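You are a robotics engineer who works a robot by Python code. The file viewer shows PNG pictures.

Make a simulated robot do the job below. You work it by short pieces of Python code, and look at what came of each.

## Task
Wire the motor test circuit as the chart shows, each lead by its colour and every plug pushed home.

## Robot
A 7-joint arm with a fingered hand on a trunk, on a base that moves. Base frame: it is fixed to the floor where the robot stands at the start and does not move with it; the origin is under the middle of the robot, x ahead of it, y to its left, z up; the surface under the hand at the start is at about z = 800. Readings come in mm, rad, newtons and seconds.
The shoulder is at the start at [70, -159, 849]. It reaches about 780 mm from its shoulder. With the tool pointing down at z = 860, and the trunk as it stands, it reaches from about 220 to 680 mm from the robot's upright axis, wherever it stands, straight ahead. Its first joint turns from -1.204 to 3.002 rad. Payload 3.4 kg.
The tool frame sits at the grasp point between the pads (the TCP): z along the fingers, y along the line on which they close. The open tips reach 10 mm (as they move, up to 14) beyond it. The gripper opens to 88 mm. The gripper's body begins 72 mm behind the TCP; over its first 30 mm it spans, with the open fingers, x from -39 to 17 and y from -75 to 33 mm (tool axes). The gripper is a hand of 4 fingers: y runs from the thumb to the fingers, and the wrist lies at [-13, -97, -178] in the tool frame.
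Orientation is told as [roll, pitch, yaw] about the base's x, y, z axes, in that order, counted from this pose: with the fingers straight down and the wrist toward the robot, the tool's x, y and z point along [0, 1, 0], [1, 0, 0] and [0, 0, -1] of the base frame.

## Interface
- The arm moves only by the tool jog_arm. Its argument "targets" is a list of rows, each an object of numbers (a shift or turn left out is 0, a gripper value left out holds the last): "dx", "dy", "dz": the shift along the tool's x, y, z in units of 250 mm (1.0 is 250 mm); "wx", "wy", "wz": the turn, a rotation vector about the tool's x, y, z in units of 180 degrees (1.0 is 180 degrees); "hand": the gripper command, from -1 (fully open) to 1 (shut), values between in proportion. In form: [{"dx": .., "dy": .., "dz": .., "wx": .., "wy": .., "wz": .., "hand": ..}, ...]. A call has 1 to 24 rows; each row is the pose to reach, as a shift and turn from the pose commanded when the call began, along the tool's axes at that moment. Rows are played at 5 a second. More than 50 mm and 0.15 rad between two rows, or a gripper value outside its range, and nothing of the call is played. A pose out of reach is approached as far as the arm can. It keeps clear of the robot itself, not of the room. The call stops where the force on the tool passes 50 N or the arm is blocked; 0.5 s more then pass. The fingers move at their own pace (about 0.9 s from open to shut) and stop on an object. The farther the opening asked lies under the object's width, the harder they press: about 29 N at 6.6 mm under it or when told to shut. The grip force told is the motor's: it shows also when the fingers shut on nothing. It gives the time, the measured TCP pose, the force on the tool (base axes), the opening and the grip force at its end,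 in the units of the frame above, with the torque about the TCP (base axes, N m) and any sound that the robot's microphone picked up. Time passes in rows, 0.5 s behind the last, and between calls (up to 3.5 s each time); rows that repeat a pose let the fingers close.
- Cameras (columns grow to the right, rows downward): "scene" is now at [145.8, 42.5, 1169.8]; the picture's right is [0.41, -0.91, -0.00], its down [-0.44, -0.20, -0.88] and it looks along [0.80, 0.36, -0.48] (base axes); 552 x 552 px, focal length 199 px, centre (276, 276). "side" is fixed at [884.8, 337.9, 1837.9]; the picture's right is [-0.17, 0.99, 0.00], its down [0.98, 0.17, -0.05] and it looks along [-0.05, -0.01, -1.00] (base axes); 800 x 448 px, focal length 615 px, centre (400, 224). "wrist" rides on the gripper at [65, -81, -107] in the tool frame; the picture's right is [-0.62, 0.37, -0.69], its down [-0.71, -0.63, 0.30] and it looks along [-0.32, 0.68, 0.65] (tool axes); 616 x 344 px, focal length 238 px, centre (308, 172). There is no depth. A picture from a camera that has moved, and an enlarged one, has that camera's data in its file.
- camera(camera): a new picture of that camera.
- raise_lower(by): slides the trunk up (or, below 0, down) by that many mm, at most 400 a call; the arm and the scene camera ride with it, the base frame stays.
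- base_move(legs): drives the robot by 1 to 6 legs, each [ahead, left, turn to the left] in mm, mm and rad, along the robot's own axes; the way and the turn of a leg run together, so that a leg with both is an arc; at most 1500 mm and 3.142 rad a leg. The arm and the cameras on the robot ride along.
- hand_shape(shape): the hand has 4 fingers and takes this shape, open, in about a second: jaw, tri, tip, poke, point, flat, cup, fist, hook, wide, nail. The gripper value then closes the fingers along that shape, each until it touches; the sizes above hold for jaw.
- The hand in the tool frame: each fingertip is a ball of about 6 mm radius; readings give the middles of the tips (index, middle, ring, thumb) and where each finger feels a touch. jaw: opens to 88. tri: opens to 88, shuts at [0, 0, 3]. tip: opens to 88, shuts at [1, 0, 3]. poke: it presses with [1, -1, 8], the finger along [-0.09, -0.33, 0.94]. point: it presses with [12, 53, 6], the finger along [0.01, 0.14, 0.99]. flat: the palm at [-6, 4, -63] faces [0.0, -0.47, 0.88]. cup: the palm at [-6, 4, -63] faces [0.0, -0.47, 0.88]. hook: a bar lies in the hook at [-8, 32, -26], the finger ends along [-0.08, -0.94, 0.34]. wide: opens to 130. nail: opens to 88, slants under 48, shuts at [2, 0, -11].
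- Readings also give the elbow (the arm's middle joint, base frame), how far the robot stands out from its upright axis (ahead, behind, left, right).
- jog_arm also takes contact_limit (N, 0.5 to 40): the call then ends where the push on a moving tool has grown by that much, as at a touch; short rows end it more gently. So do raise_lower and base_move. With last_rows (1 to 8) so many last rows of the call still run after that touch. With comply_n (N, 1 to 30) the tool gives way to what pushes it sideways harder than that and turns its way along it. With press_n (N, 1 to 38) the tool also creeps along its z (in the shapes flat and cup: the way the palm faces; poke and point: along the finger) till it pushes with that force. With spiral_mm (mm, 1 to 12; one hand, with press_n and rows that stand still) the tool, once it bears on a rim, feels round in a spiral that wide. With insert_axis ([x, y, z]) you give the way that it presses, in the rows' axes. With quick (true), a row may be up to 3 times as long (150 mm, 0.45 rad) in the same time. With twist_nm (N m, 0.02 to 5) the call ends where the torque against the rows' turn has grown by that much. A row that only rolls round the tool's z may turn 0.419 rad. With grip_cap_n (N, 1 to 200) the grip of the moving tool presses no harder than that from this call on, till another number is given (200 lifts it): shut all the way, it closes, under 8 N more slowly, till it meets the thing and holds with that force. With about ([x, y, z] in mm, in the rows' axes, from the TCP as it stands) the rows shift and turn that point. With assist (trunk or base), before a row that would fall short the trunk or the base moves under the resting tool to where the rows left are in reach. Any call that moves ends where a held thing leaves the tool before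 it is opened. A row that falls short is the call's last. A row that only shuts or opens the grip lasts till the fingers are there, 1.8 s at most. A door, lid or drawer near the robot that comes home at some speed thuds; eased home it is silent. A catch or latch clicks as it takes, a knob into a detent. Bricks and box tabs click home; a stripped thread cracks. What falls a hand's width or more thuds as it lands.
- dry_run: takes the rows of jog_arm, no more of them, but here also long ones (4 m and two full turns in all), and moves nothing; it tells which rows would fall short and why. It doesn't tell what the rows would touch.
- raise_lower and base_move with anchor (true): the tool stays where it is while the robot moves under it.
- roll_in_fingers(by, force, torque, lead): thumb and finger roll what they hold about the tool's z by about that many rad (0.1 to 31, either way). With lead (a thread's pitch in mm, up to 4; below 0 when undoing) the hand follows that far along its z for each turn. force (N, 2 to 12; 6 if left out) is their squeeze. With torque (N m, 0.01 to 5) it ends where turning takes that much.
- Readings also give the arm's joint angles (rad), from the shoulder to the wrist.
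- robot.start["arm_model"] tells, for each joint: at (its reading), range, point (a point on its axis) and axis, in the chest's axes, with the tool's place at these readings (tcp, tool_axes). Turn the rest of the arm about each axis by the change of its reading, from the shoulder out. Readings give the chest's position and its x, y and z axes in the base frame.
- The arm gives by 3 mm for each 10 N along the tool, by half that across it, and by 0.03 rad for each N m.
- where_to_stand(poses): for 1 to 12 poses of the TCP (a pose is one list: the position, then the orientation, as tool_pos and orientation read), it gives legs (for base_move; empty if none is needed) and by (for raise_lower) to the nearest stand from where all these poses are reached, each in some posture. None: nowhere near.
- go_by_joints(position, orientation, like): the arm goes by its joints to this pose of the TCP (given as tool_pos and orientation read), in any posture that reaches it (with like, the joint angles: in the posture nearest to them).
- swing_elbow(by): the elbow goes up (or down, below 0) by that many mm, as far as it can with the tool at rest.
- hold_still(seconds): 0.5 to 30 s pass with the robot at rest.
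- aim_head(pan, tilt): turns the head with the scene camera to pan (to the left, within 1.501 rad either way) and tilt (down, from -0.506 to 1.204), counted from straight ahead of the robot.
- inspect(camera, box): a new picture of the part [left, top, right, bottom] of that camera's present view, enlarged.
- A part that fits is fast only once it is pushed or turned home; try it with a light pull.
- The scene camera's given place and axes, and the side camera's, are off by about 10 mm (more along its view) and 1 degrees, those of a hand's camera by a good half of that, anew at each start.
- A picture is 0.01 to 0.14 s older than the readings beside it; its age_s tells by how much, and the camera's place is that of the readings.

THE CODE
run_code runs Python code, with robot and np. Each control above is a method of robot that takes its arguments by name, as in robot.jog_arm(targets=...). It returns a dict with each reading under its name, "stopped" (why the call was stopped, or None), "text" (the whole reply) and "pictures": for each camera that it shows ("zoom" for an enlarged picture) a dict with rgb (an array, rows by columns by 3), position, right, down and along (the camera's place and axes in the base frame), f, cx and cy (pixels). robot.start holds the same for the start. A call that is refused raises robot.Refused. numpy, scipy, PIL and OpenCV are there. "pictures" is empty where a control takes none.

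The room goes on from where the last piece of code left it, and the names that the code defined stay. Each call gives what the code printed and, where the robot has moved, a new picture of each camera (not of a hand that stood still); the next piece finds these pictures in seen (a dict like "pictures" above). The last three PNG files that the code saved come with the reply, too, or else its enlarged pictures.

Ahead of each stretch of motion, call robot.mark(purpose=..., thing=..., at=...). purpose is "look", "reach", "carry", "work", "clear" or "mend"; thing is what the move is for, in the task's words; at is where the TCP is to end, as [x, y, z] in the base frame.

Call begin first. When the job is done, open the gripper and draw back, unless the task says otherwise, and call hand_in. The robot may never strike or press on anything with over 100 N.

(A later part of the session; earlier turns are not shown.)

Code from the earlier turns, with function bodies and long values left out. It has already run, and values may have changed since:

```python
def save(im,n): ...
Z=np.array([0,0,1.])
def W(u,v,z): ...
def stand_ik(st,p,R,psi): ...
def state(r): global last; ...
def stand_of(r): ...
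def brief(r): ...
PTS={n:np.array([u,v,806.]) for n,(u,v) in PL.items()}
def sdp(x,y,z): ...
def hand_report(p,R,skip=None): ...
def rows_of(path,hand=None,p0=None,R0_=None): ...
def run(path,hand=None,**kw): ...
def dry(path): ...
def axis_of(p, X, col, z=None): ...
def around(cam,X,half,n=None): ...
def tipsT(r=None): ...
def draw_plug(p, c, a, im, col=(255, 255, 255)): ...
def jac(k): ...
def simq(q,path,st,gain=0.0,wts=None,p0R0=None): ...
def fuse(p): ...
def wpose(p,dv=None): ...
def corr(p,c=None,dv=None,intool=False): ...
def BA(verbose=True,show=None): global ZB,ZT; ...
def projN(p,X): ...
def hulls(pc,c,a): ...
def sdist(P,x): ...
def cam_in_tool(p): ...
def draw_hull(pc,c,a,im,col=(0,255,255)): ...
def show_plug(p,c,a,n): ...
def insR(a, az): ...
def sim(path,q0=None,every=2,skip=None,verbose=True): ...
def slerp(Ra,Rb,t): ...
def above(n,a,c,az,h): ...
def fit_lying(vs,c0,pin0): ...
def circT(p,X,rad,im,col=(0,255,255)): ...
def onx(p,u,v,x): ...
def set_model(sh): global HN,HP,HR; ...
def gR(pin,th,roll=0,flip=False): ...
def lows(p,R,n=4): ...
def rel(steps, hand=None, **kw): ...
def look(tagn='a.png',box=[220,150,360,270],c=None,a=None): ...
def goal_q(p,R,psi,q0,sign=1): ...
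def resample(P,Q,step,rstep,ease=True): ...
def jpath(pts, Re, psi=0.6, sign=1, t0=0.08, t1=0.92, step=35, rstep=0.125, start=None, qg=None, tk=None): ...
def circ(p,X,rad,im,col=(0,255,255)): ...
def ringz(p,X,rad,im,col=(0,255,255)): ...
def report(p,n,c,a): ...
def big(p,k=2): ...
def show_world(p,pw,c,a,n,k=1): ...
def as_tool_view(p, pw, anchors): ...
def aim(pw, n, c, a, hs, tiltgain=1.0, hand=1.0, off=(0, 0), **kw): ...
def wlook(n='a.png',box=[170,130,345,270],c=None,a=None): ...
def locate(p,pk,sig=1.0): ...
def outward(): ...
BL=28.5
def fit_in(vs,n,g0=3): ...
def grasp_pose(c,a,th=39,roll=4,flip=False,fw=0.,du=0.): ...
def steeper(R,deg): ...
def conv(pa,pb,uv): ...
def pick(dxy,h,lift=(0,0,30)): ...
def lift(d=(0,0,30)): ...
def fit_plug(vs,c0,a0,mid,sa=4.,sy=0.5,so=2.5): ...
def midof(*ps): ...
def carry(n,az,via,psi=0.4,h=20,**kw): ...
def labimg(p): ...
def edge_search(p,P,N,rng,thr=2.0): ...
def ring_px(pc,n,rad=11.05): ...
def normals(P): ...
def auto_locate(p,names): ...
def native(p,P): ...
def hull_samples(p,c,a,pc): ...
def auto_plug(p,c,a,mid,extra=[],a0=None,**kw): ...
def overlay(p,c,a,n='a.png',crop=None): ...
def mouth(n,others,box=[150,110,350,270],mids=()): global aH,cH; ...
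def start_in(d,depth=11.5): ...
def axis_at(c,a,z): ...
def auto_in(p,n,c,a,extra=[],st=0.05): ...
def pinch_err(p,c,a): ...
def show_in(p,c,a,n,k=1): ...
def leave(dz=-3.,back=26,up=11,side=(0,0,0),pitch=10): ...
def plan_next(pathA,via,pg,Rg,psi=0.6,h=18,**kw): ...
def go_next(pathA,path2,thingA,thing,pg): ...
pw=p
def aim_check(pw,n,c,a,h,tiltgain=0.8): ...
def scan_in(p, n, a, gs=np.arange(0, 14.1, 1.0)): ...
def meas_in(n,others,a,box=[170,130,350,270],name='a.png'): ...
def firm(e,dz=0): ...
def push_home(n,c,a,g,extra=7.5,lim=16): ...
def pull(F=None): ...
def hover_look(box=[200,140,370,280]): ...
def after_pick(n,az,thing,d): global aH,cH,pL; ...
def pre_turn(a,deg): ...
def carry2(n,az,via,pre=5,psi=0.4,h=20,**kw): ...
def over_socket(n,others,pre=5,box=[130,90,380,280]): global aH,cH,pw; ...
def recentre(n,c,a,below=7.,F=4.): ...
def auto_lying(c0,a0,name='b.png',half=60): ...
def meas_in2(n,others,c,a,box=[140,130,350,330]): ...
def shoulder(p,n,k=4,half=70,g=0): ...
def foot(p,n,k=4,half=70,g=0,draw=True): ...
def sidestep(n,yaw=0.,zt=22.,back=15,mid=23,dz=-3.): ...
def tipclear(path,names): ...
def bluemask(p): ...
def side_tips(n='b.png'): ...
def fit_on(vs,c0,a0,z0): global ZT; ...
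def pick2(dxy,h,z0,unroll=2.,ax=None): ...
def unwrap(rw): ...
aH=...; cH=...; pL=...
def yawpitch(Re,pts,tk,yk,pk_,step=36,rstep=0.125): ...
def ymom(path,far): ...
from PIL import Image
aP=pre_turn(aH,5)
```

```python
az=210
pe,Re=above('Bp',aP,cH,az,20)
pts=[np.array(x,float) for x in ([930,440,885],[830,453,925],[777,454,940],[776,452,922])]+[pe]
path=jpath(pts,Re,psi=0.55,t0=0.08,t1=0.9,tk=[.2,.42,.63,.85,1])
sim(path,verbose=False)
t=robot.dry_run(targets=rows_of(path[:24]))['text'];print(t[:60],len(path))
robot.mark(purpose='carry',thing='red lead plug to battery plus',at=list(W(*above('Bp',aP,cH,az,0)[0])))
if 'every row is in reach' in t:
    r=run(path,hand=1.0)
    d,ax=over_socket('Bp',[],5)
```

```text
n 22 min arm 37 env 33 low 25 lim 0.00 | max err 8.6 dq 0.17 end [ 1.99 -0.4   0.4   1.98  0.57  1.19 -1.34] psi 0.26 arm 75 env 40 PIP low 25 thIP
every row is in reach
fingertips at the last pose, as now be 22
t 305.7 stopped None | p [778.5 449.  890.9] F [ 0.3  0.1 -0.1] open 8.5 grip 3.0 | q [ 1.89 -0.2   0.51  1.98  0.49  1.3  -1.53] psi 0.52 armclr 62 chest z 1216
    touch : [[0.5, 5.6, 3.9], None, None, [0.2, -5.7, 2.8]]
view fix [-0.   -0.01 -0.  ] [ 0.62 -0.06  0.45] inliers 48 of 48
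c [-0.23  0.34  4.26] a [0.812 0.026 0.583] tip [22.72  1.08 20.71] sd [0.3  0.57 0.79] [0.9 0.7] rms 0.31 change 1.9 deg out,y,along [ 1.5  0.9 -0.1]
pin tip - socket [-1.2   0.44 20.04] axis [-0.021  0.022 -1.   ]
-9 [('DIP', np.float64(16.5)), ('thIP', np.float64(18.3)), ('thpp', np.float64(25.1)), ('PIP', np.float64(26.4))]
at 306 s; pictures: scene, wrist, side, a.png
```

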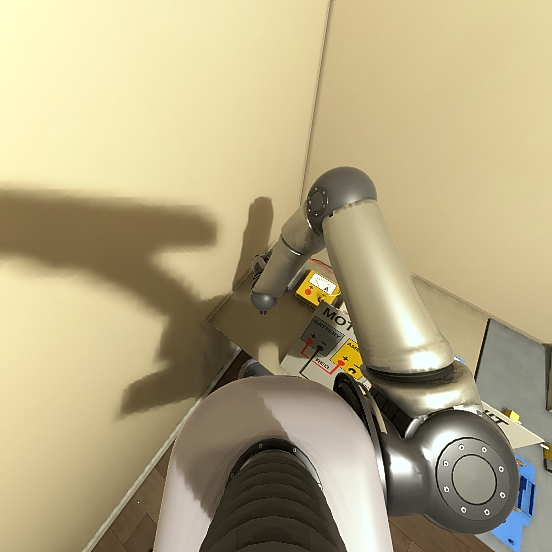

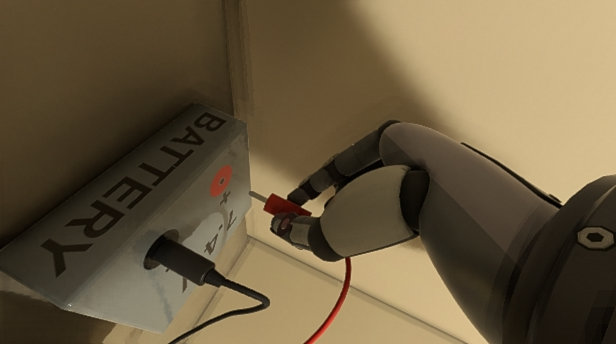

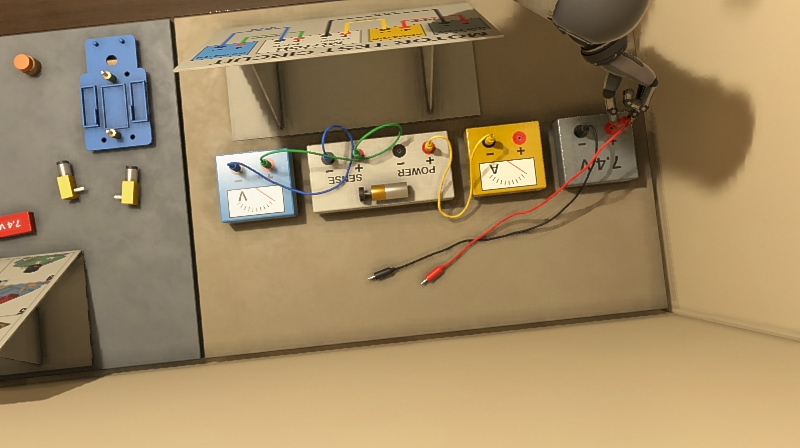

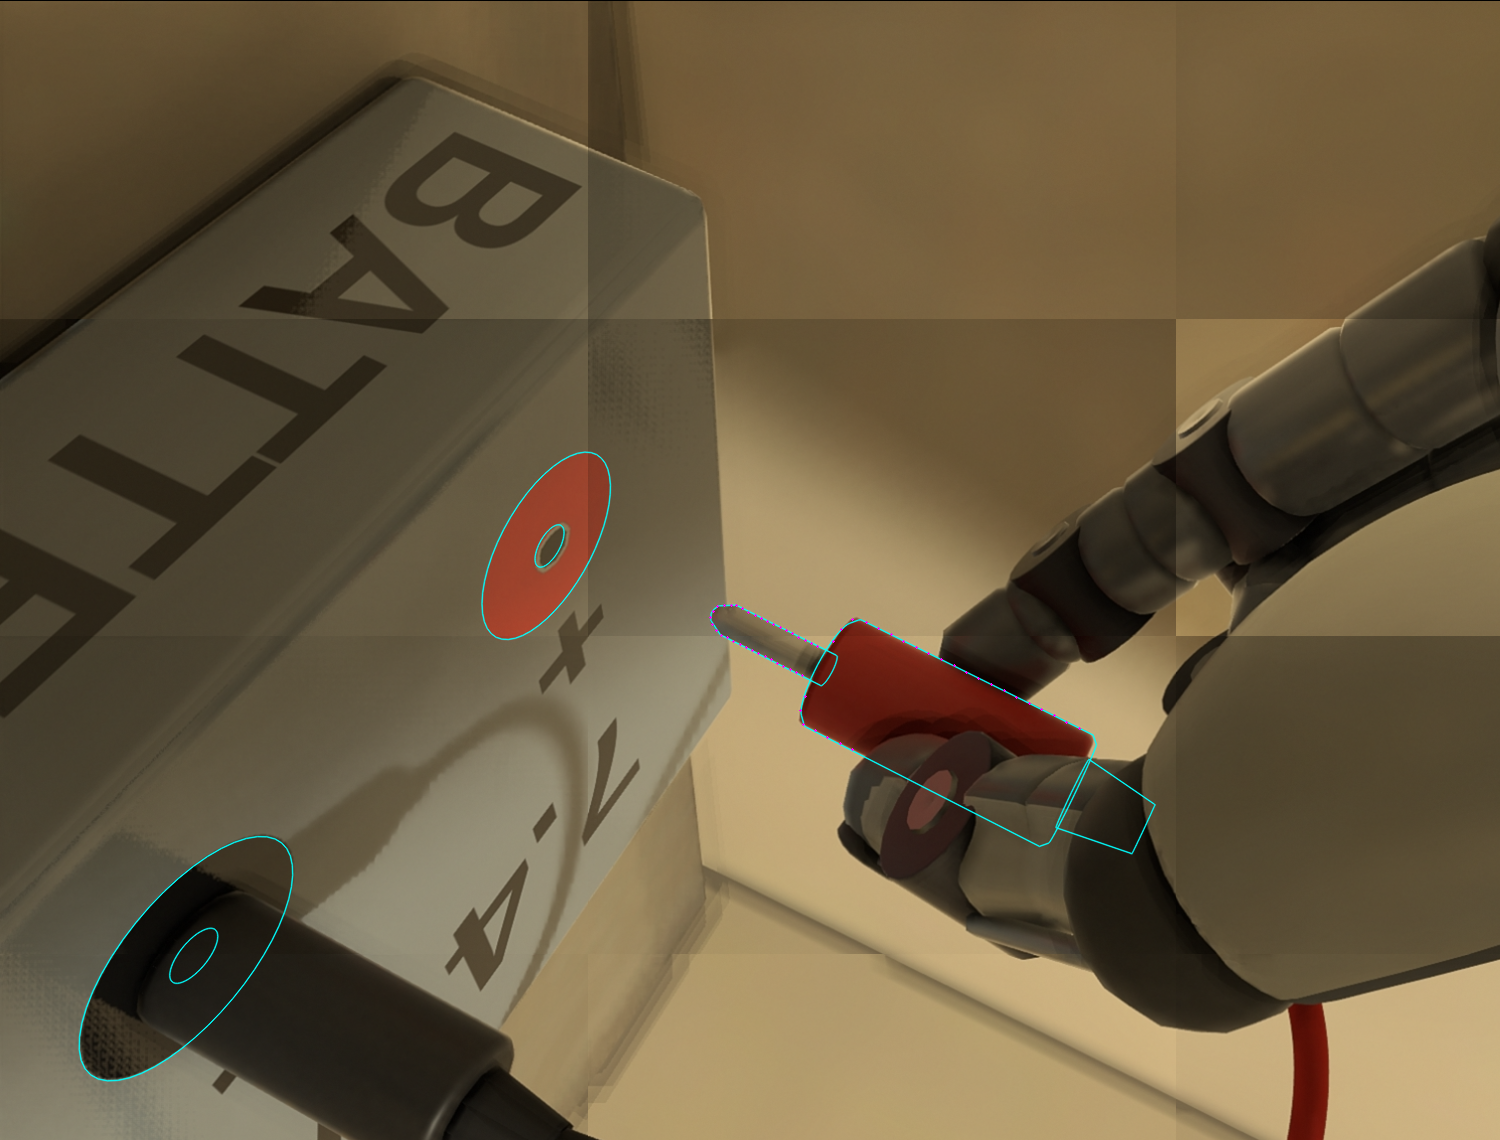

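```python
r=aim(pw,'Bp',cH,aH,[15.5,10.5,6,3.5,2.3],tiltgain=0.8)
p,d,ax=mouth('Bp',[],mids=(pL,pw))
```

```text
t 307.2 stopped None | p [780.2 448.5 874.7] F [ 0.9  0.3 -0.2] open 8.6 grip 2.7 | q [ 1.78 -0.17  0.51  1.92  0.44  1.34 -1.6 ] psi 0.60 armclr 57 chest z 1220
    touch : [[0.0, 6.1, 3.8], None, None, [0.2, -5.9, 2.9]]
   tips [-0.1, 10.4, 4.0] [1.4, -11.4, 1.7]
view fix [ 0. -0.  0.] [0.08 0.72 0.22] inliers 46 of 48
c [-0.29  0.38  4.38] a [0.809 0.022 0.587] tip [22.57  1.01 20.96] sd [0.29 0.55 0.77] [0.8 0.6] rms 0.40 change 0.4 deg out,y,along [1.7 0.9 0. ]
pin tip - socket [0.64 0.06 2.45] axis [ 0.003  0.005 -1.   ]
at 307 s; pictures: scene, wrist, side, a.png
```

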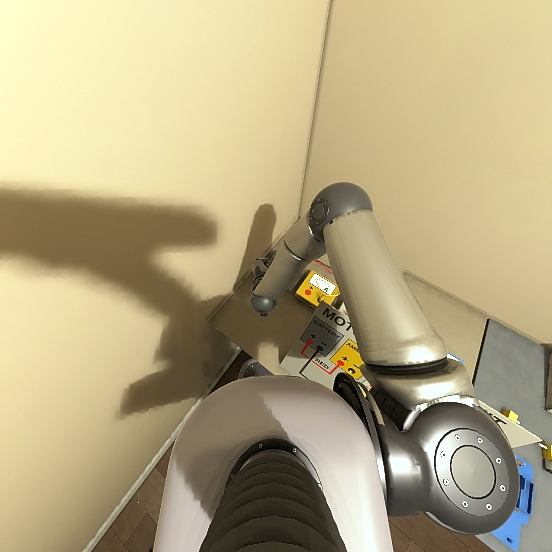

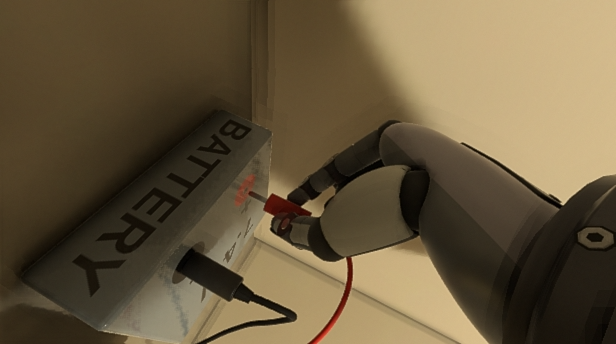

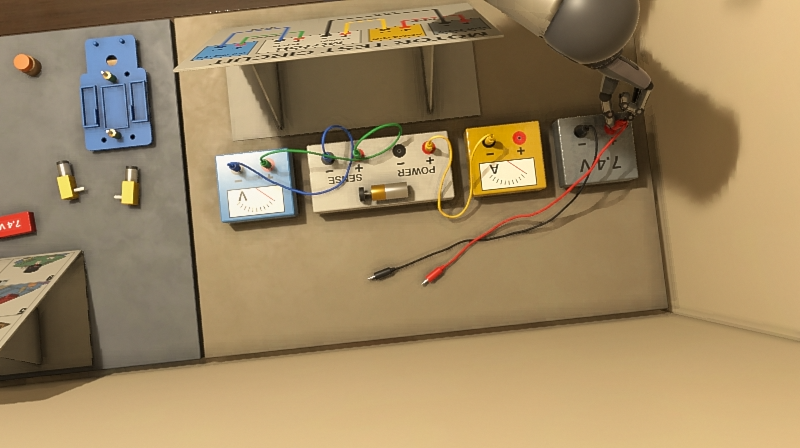

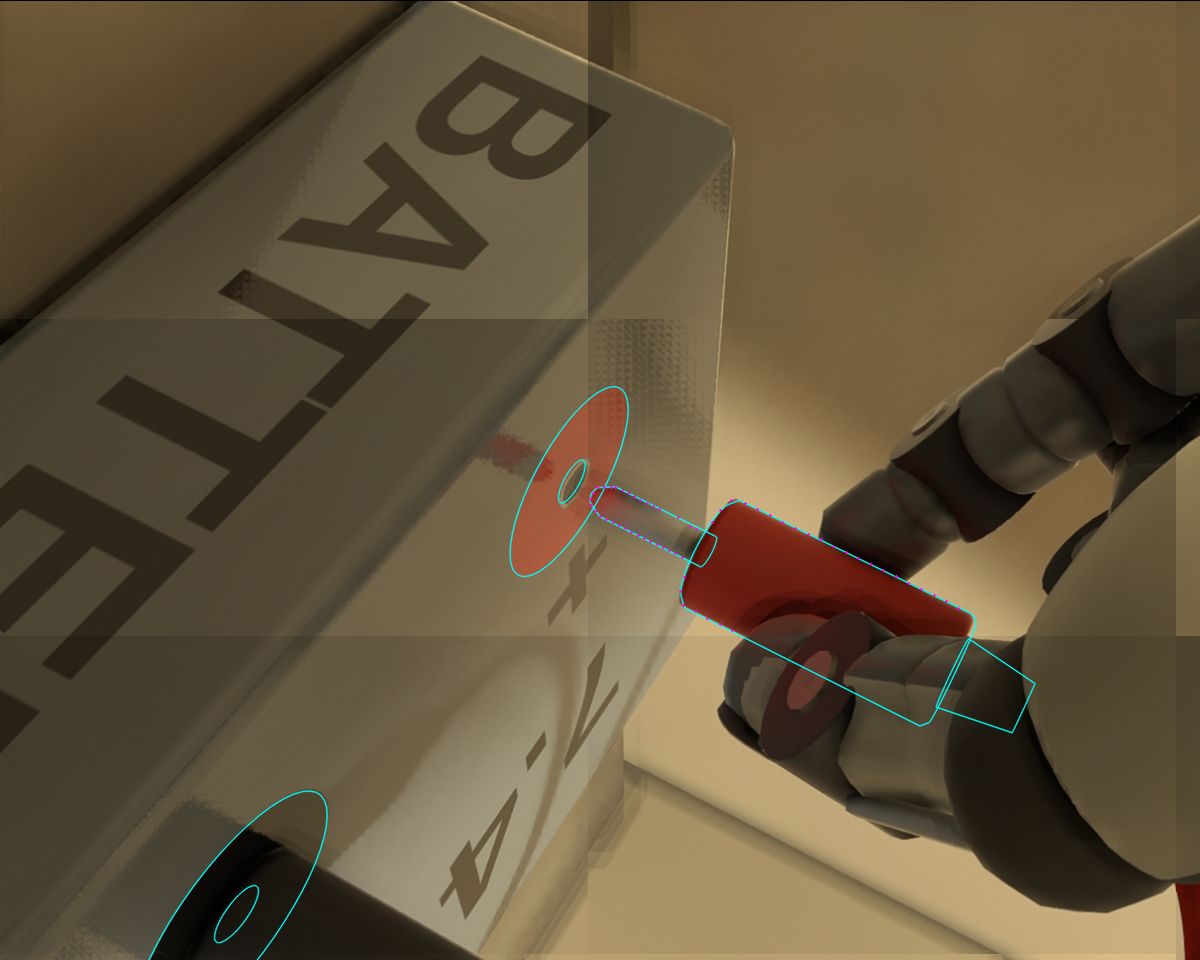

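```python
robot.mark(purpose='work',thing='red lead plug into battery plus',at=list(W(*(state(last)[0]-Z*16.5))))
r=start_in(d,11.5)
p=wlook(box=[140,130,350,330]);auto_locate(p,['Bp']);cI,aI,g=auto_in(p,'Bp',PTS['Bp']+Z*(6.5+BL/2),-Z);e=pinch_err(p,cI,aI);show_in(p,cI,aI,'a.png')
```

```text
t 309.4 stopped None | p [778.4 452.  861.3] F [0.2 0.  5.2] open 6.7 grip 5.3 | q [ 1.74 -0.19  0.49  1.88  0.43  1.34 -1.59] psi 0.60 armclr 53 chest z 1218
    mean force : [-0.08, 0.67, 4.56]
    touch : [[-0.2, 5.8, 3.9], None, None, [-0.8, -6.7, 3.0]]
   tips [1.4, 9.1, 2.8] [-1.1, -10.7, 1.5] [[780.7, 460.8, 858.4], [779.2, 441.1, 861.5]]
view fix [-0.01 -0.   -0.  ] [ 0.38 -0.64 -0.4 ] inliers 40 of 48
Bp gap 5.59 axis [-0.024 -0.042 -0.999] rms 0.42
pinch [781.5 450.2 858.8] plug axis - pinch [2.08 0.18 0.  ] outward 2.05 y 0.39 below shoulder 16.0
at 309 s; pictures: scene, wrist, side, a.png
```

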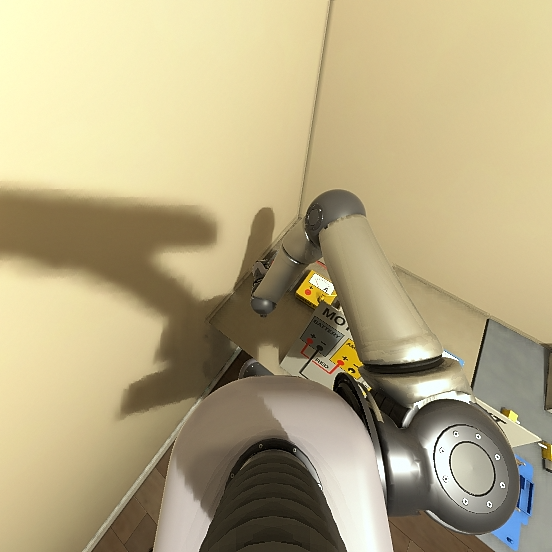

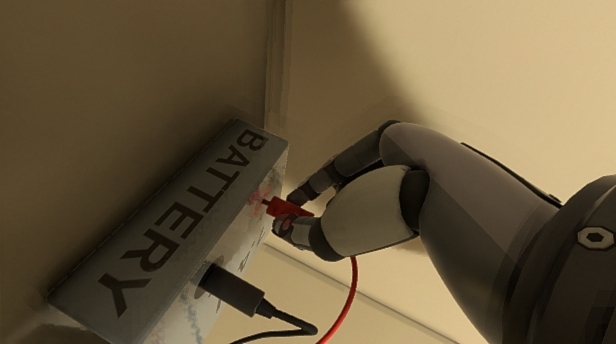

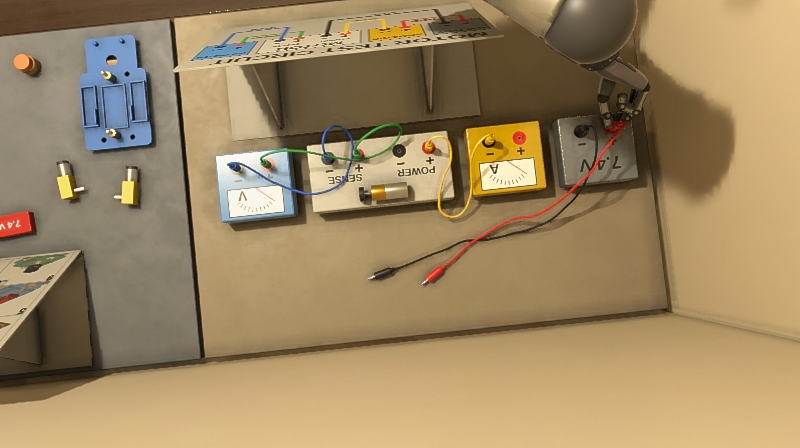

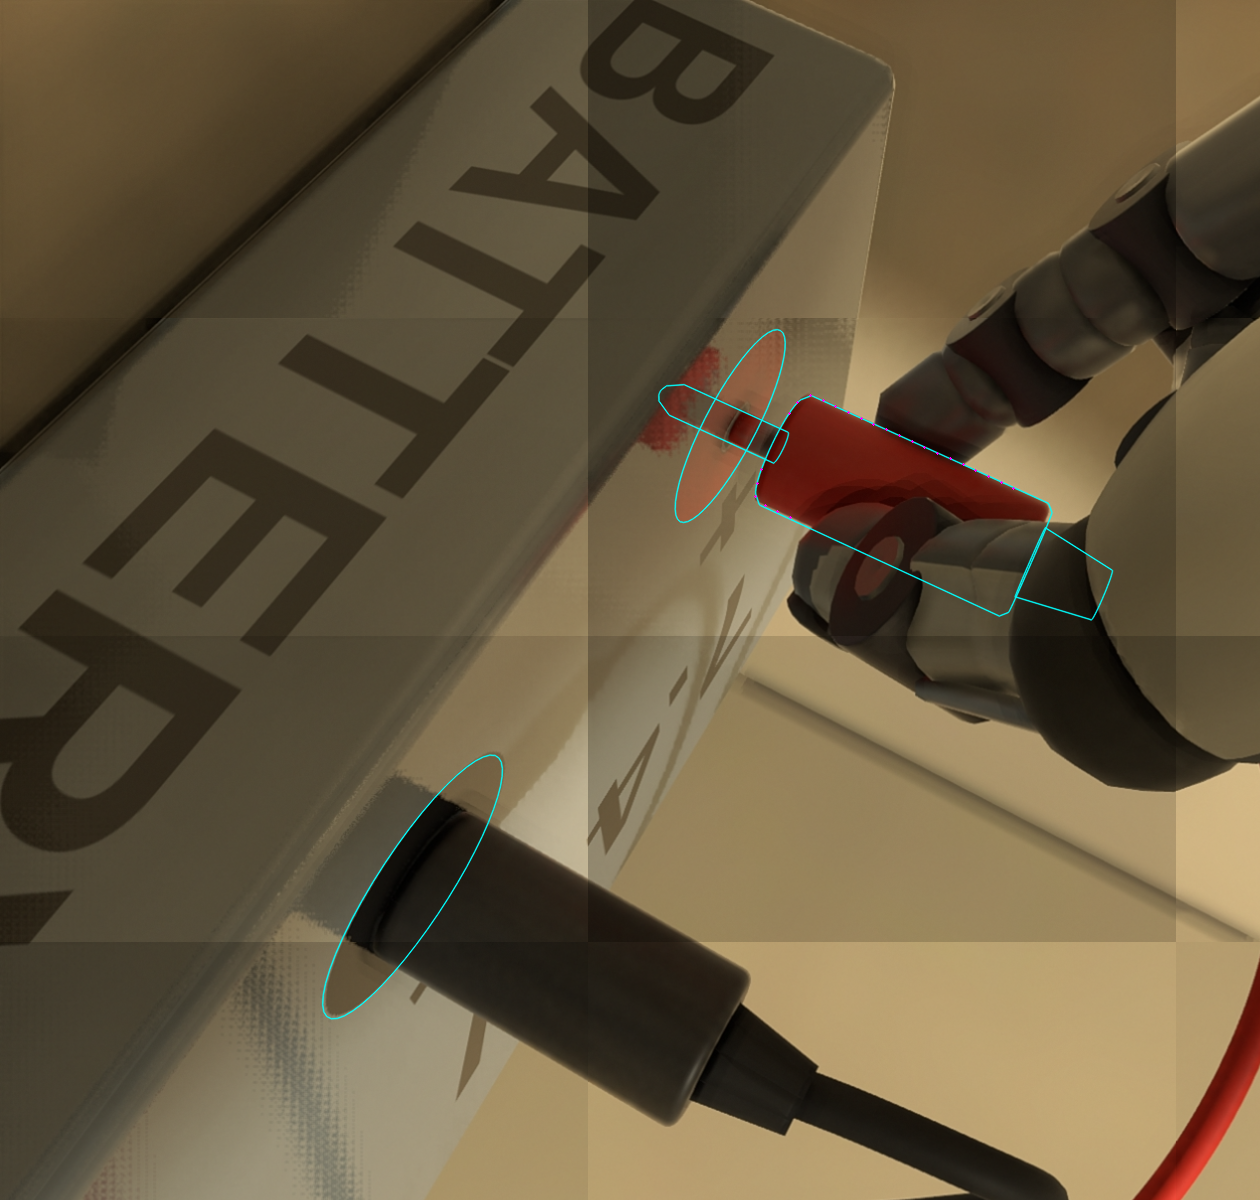

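```python
r=recentre('Bp',cI,aI,F=2.)
p,cI,aI,g,e=meas_in2('Bp',['Bp'],cI,aI)
```

```text
shift [1.1 0.1 9.7]
t 312.8 stopped None | p [780.4 450.  869.2] F [ 0.2 -0.1  0.1] open 15.6 grip 0.0 | q [ 1.77 -0.18  0.5   1.9   0.44  1.34 -1.59] psi 0.59 armclr 54 chest z 1218
   tips [-0.4, 14.1, 3.3] [-0.3, -13.5, 2.2] [[784.7, 463.7, 867.4], [781.0, 436.4, 868.4]]
view fix [-0. -0.  0.] [-0.03  0.22  0.03] inliers 47 of 48
Bp gap 5.23 axis [-0.074 -0.049 -0.996] rms 0.43
pinch [783.2 449.7 867.4] plug axis - pinch [1.93 1.24 0.  ] outward 1.78 y 1.43 below shoulder 6.9
at 313 s; pictures: scene, wrist, side, a.png
```

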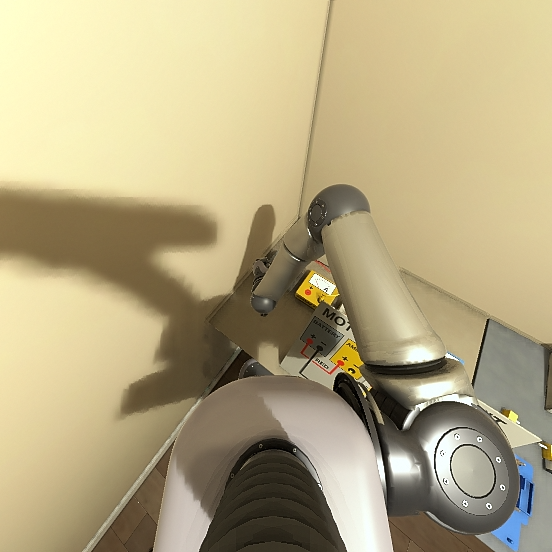

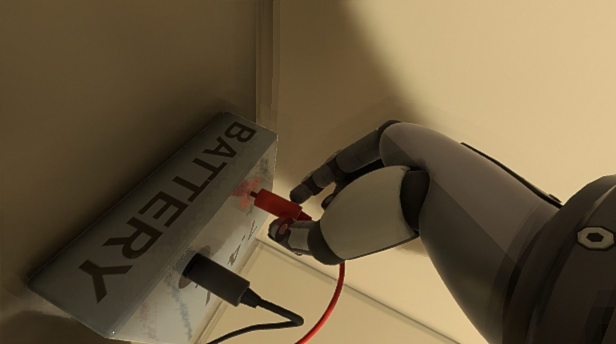

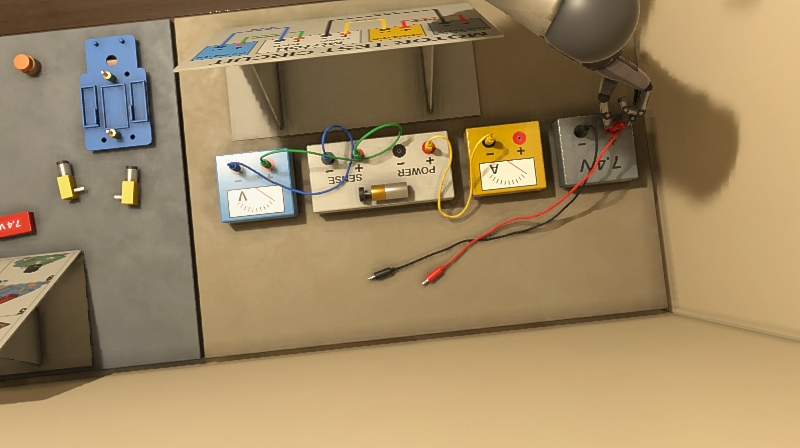

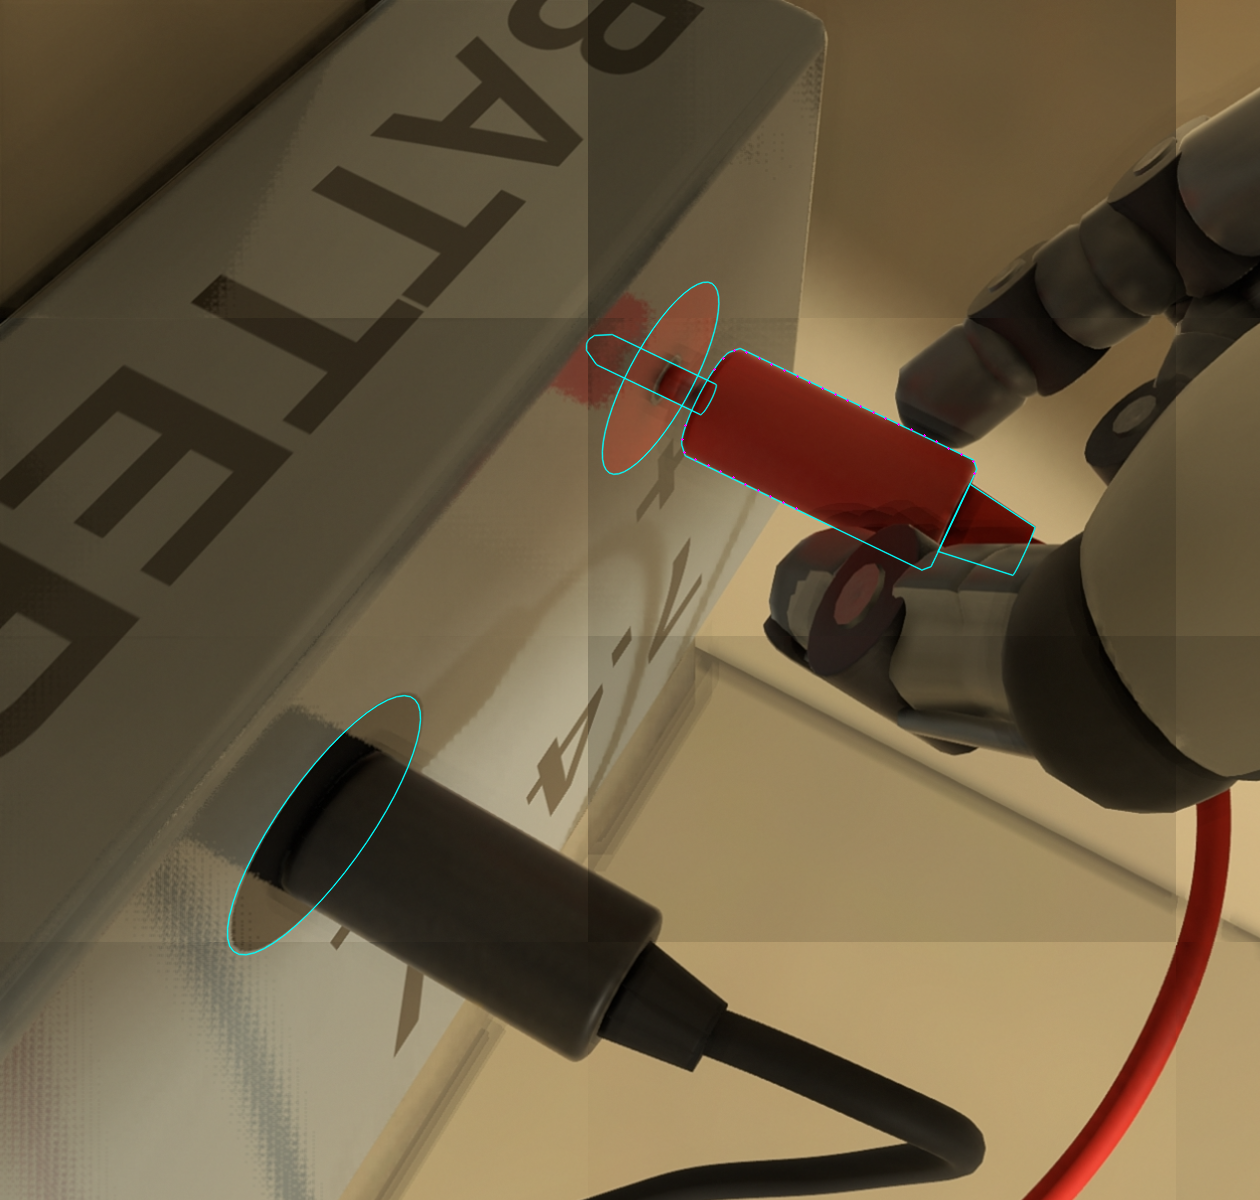

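```python
r=firm((1.1,0.3),0)
p,cI,aI,g,e=meas_in2('Bp',['Bp'],cI,aI)
```

```text
t 314.7 stopped None | p [781.4 450.3 868.8] F [ 0.1  0.5 -0.2] open 8.1 grip 12.3 | q [ 1.77 -0.18  0.5   1.9   0.44  1.33 -1.59] psi 0.59 armclr 56 chest z 1220
    mean force : [-0.04, -0.19, 0.23]
    touch : [[1.6, 5.5, 2.6], None, None, [0.3, -5.7, 1.7]]
   tips [1.0, 8.8, 3.2] [-0.1, -9.9, 1.7] [[784.3, 458.8, 866.0], [781.9, 440.3, 868.1]]
view fix [-0.   -0.01 -0.  ] [ 0.3  -0.24  0.11] inliers 45 of 48
Bp gap 5.30 axis [-0.056 -0.056 -0.997] rms 0.42
pinch [784.3 449.8 866.7] plug axis - pinch [0.36 1.34 0.  ] outward 0.21 y 1.37 below shoulder 7.8
at 315 s; pictures: scene, wrist, side, a.png
```

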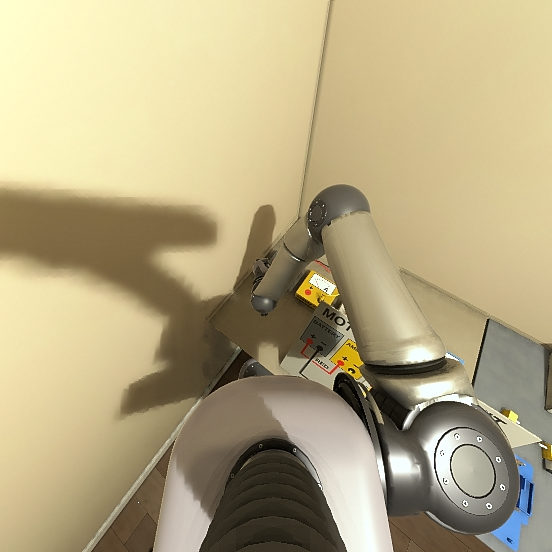

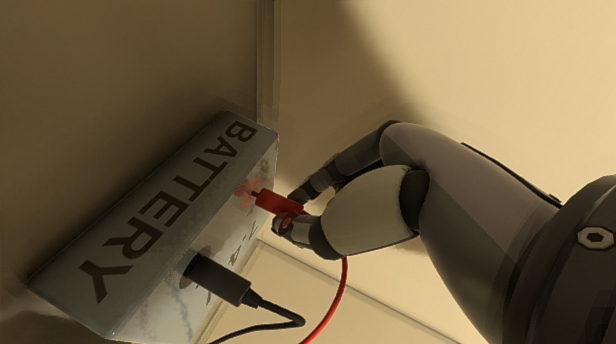

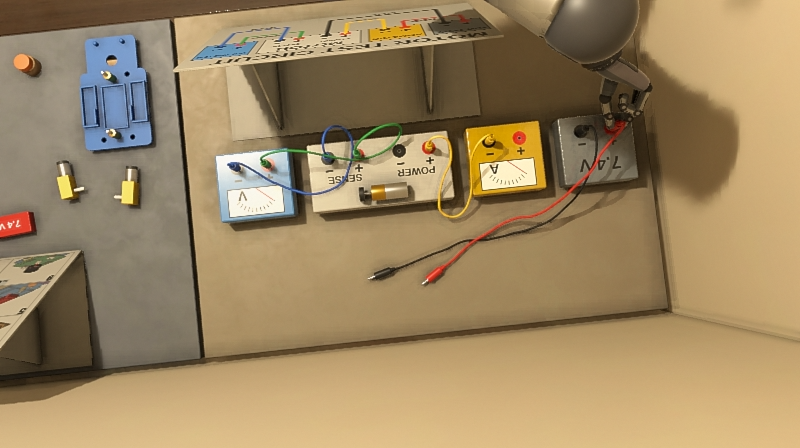

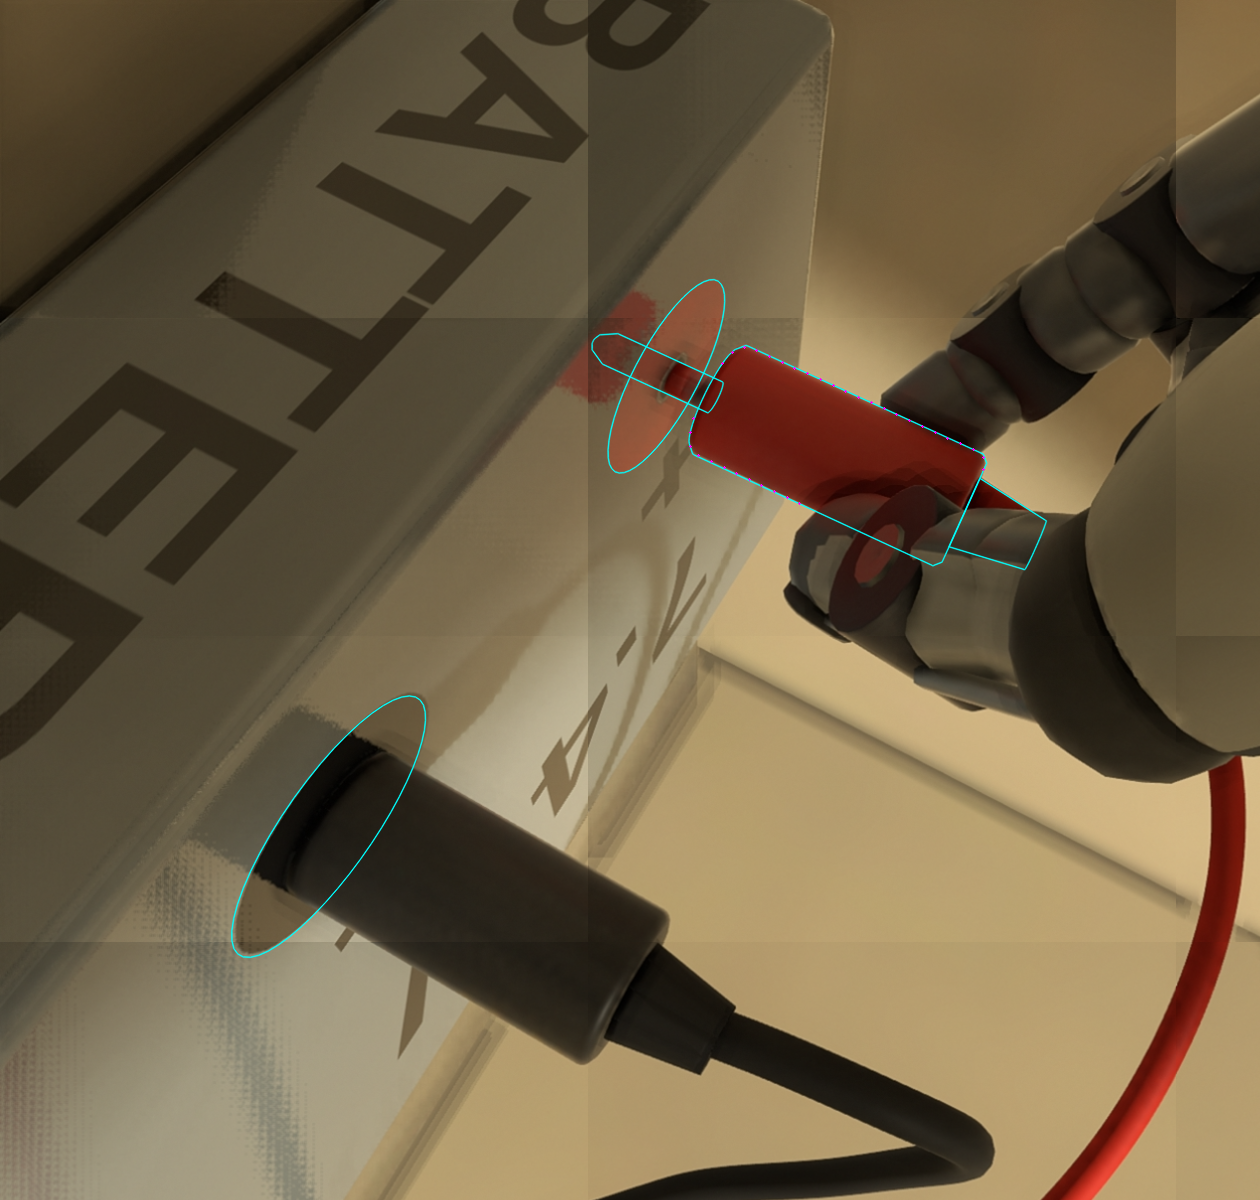

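```python
D=g+7.5;zs=np.r_[np.arange(1,D,1.6),D,D,D];s=(-0.5,-0.2)
r=rel([(s[0]*min(1,(i+1)/3),s[1]*min(1,(i+1)/3),-z) for i,z in enumerate(zs)],hand=1,contact_limit=16)
p,cI,aI,g,e=meas_in2('Bp',['Bp'],PTS['Bp']+Z*BL/2,-Z)
```

```text
t 317.2 stopped None | p [780.  450.1 860.4] F [ 0.5 -1.  10.2] open 7.6 grip 12.4 | q [ 1.74 -0.19  0.48  1.87  0.43  1.34 -1.58] psi 0.59 armclr 55 chest z 1219
    mean force : [0.64, -0.39, 10.22]
    touch : [[0.6, 5.9, 4.4], None, None, [-1.6, -6.2, 2.2]]
    heard : snap
   tips [1.0, 8.8, 3.2] [-1.8, -10.0, 2.3] [[782.9, 458.7, 857.6], [781.9, 439.9, 860.7]]
view fix [-0. -0.  0.] [0.19 0.15 0.06] inliers 37 of 48
Bp gap -0.12 axis [-0.04  -0.075 -0.996] rms 0.78
pinch [783.2 450.  858.1] plug axis - pinch [0.69 0.9  0.  ] outward 0.59 y 0.97 below shoulder 10.9
at 317 s; pictures: scene, wrist, side, a.png
```

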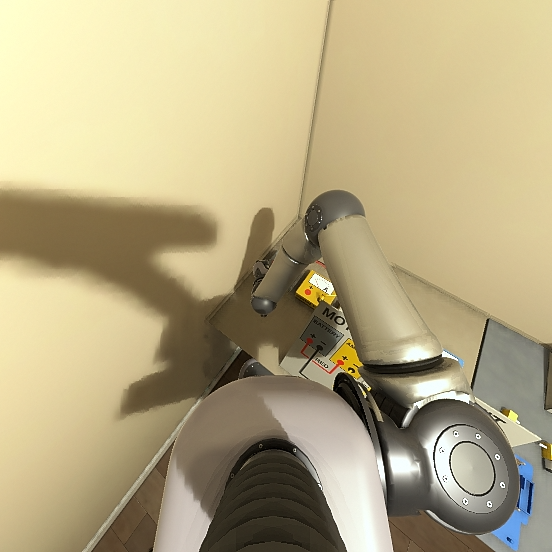

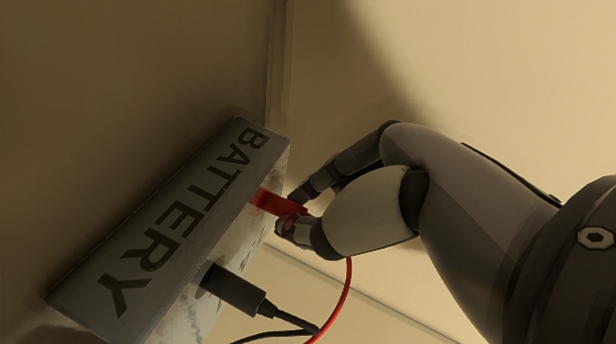

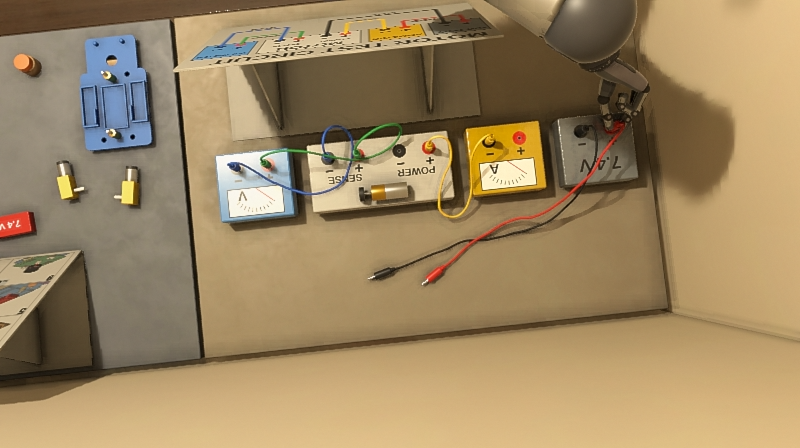

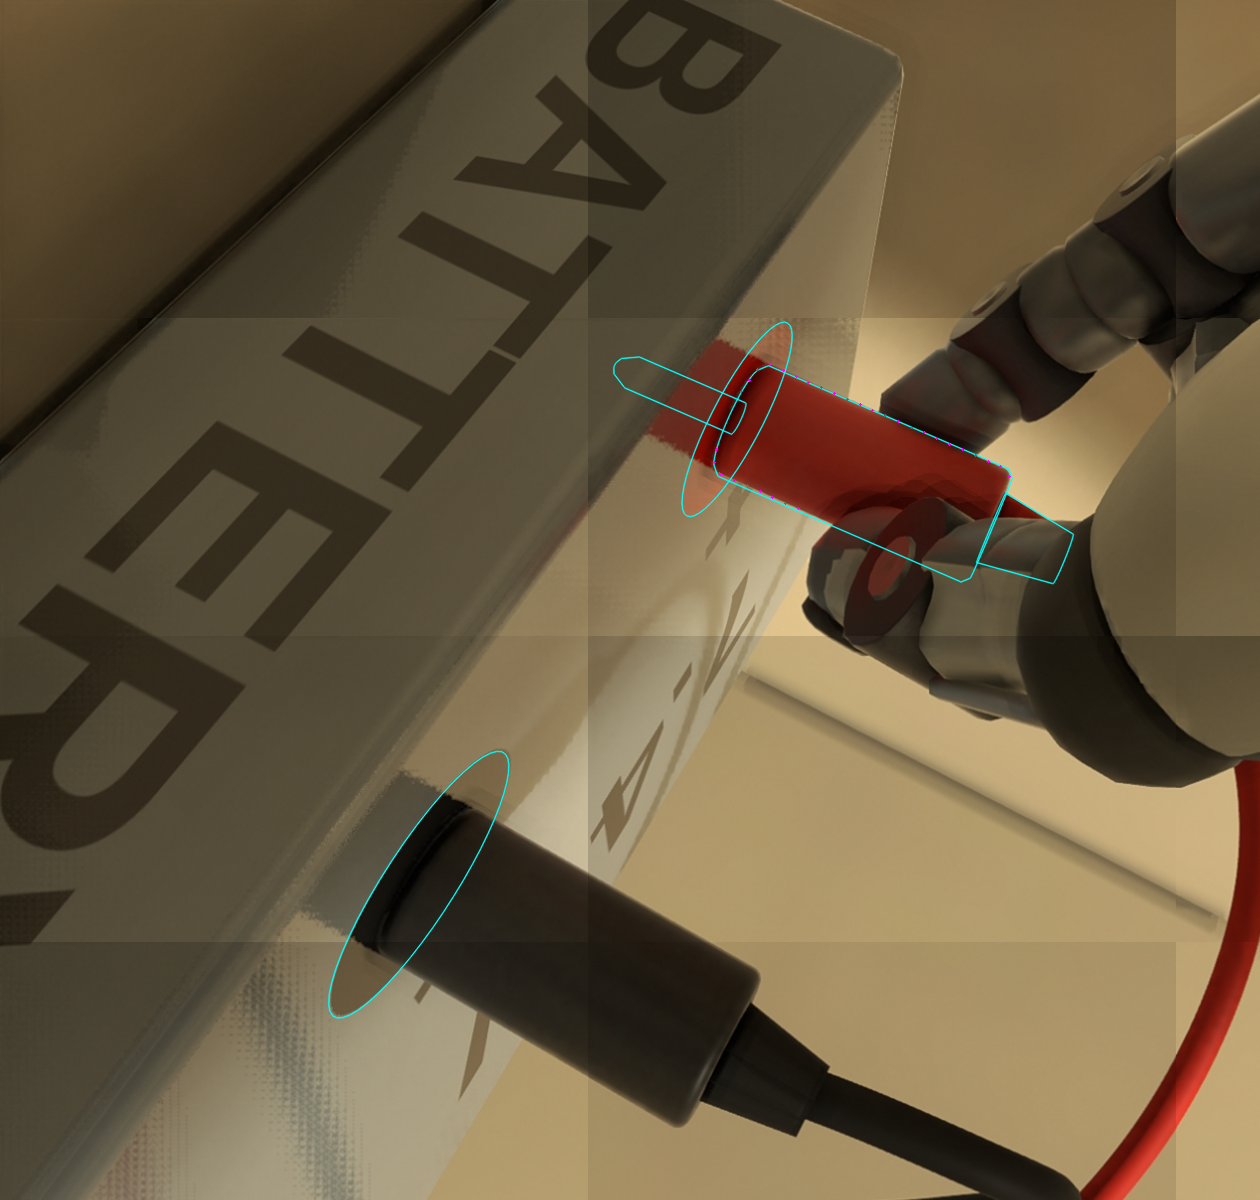

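```python
r=rel([(0,0,z) for z in (3,6,8,9,9,9)],hand=1)
p=wlook(box=[140,130,350,330]);auto_locate(p,['Bp'])
save(np.hstack([shoulder(p,'Bp'),foot(p,'Bp')]),'a.png')
```

```text
t 319.0 stopped None | p [782.3 451.7 863.7] F [-0.4 -1.8 -0.4] open 6.7 grip 11.9 | q [ 1.76 -0.19  0.49  1.89  0.44  1.33 -1.59] psi 0.59 armclr 55 chest z 1219
    mean force : [0.56, -1.03, -0.02]
    touch : [[2.5, 6.2, 4.4], None, None, [2.1, -5.7, 1.7]]
   tips [1.5, 9.0, 4.0] [3.1, -10.9, 1.5] [[785.6, 460.3, 859.9], [780.6, 440.8, 860.5]]
view fix [-0. -0. -0.] [ 0.07 -0.43 -0.45] inliers 39 of 48
at 319 s; pictures: scene, wrist, side, a.png
```

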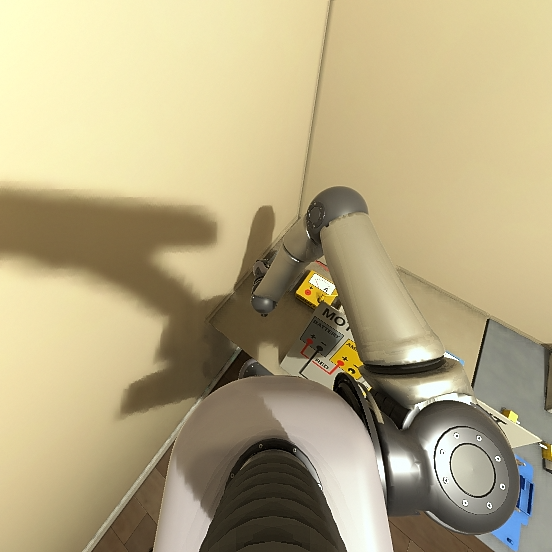

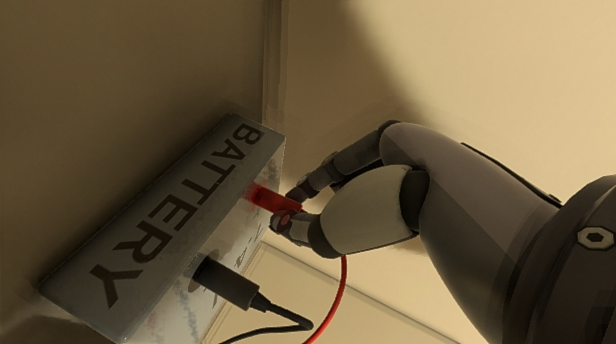

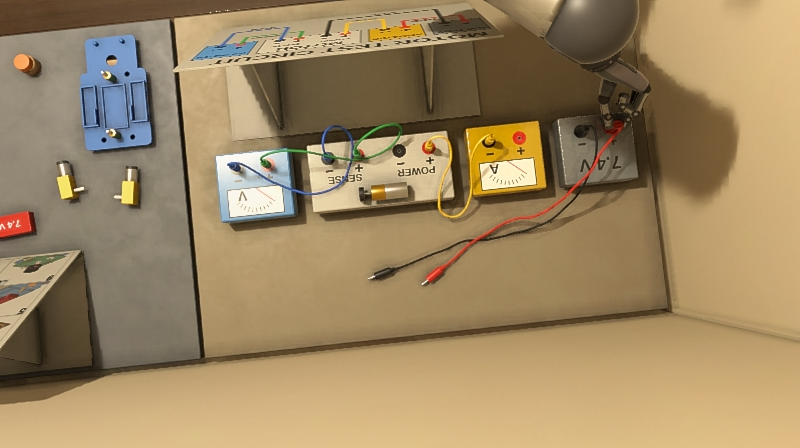

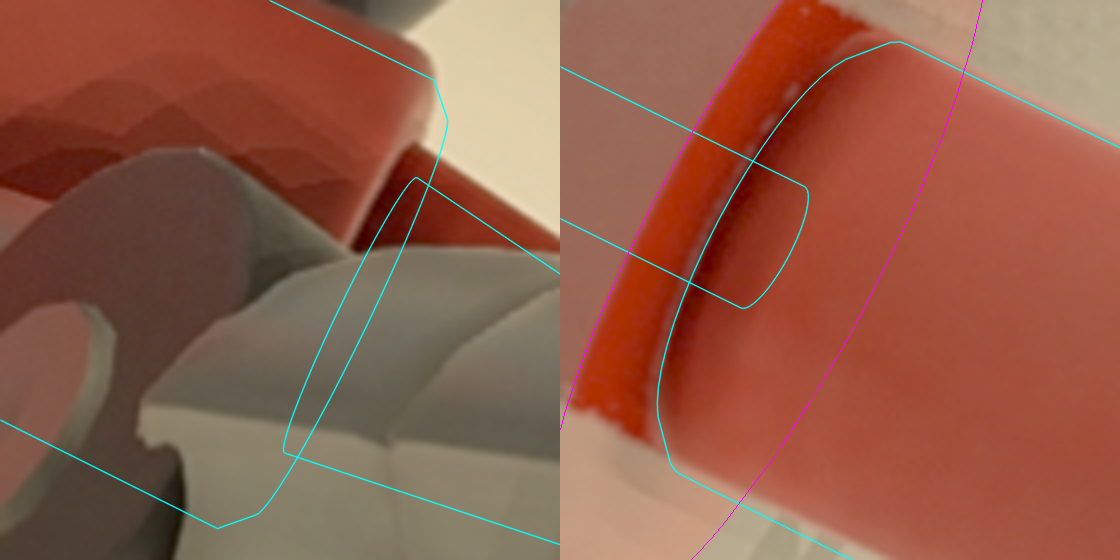

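```python
r=rel([(0,-0.5,z) for z in (1.5,3.2,3.2,3.2)],hand=1)
p=wlook(box=[140,130,350,330]);auto_locate(p,['Bp'])
save(np.hstack([shoulder(p,'Bp'),foot(p,'Bp')]),'a.png')
```

```text
t 320.2 stopped None | p [781.6 449.7 867.6] F [ 0.7 -1.  -1. ] open 6.8 grip 12.1 | q [ 1.77 -0.18  0.5   1.9   0.44  1.33 -1.59] psi 0.58 armclr 56 chest z 1219
    mean force : [1.5, -0.28, -0.79]
    touch : [[2.2, 4.8, 3.1], None, None, [4.1, -5.8, 2.6]]
   tips [1.6, 9.5, 3.3] [3.2, -9.6, 2.6] [[784.3, 458.9, 864.2], [780.8, 440.1, 863.7]]
view fix [-0. -0. -0.] [ 0.2  -0.05  0.02] inliers 38 of 48
at 320 s; pictures: scene, wrist, side, a.png
```

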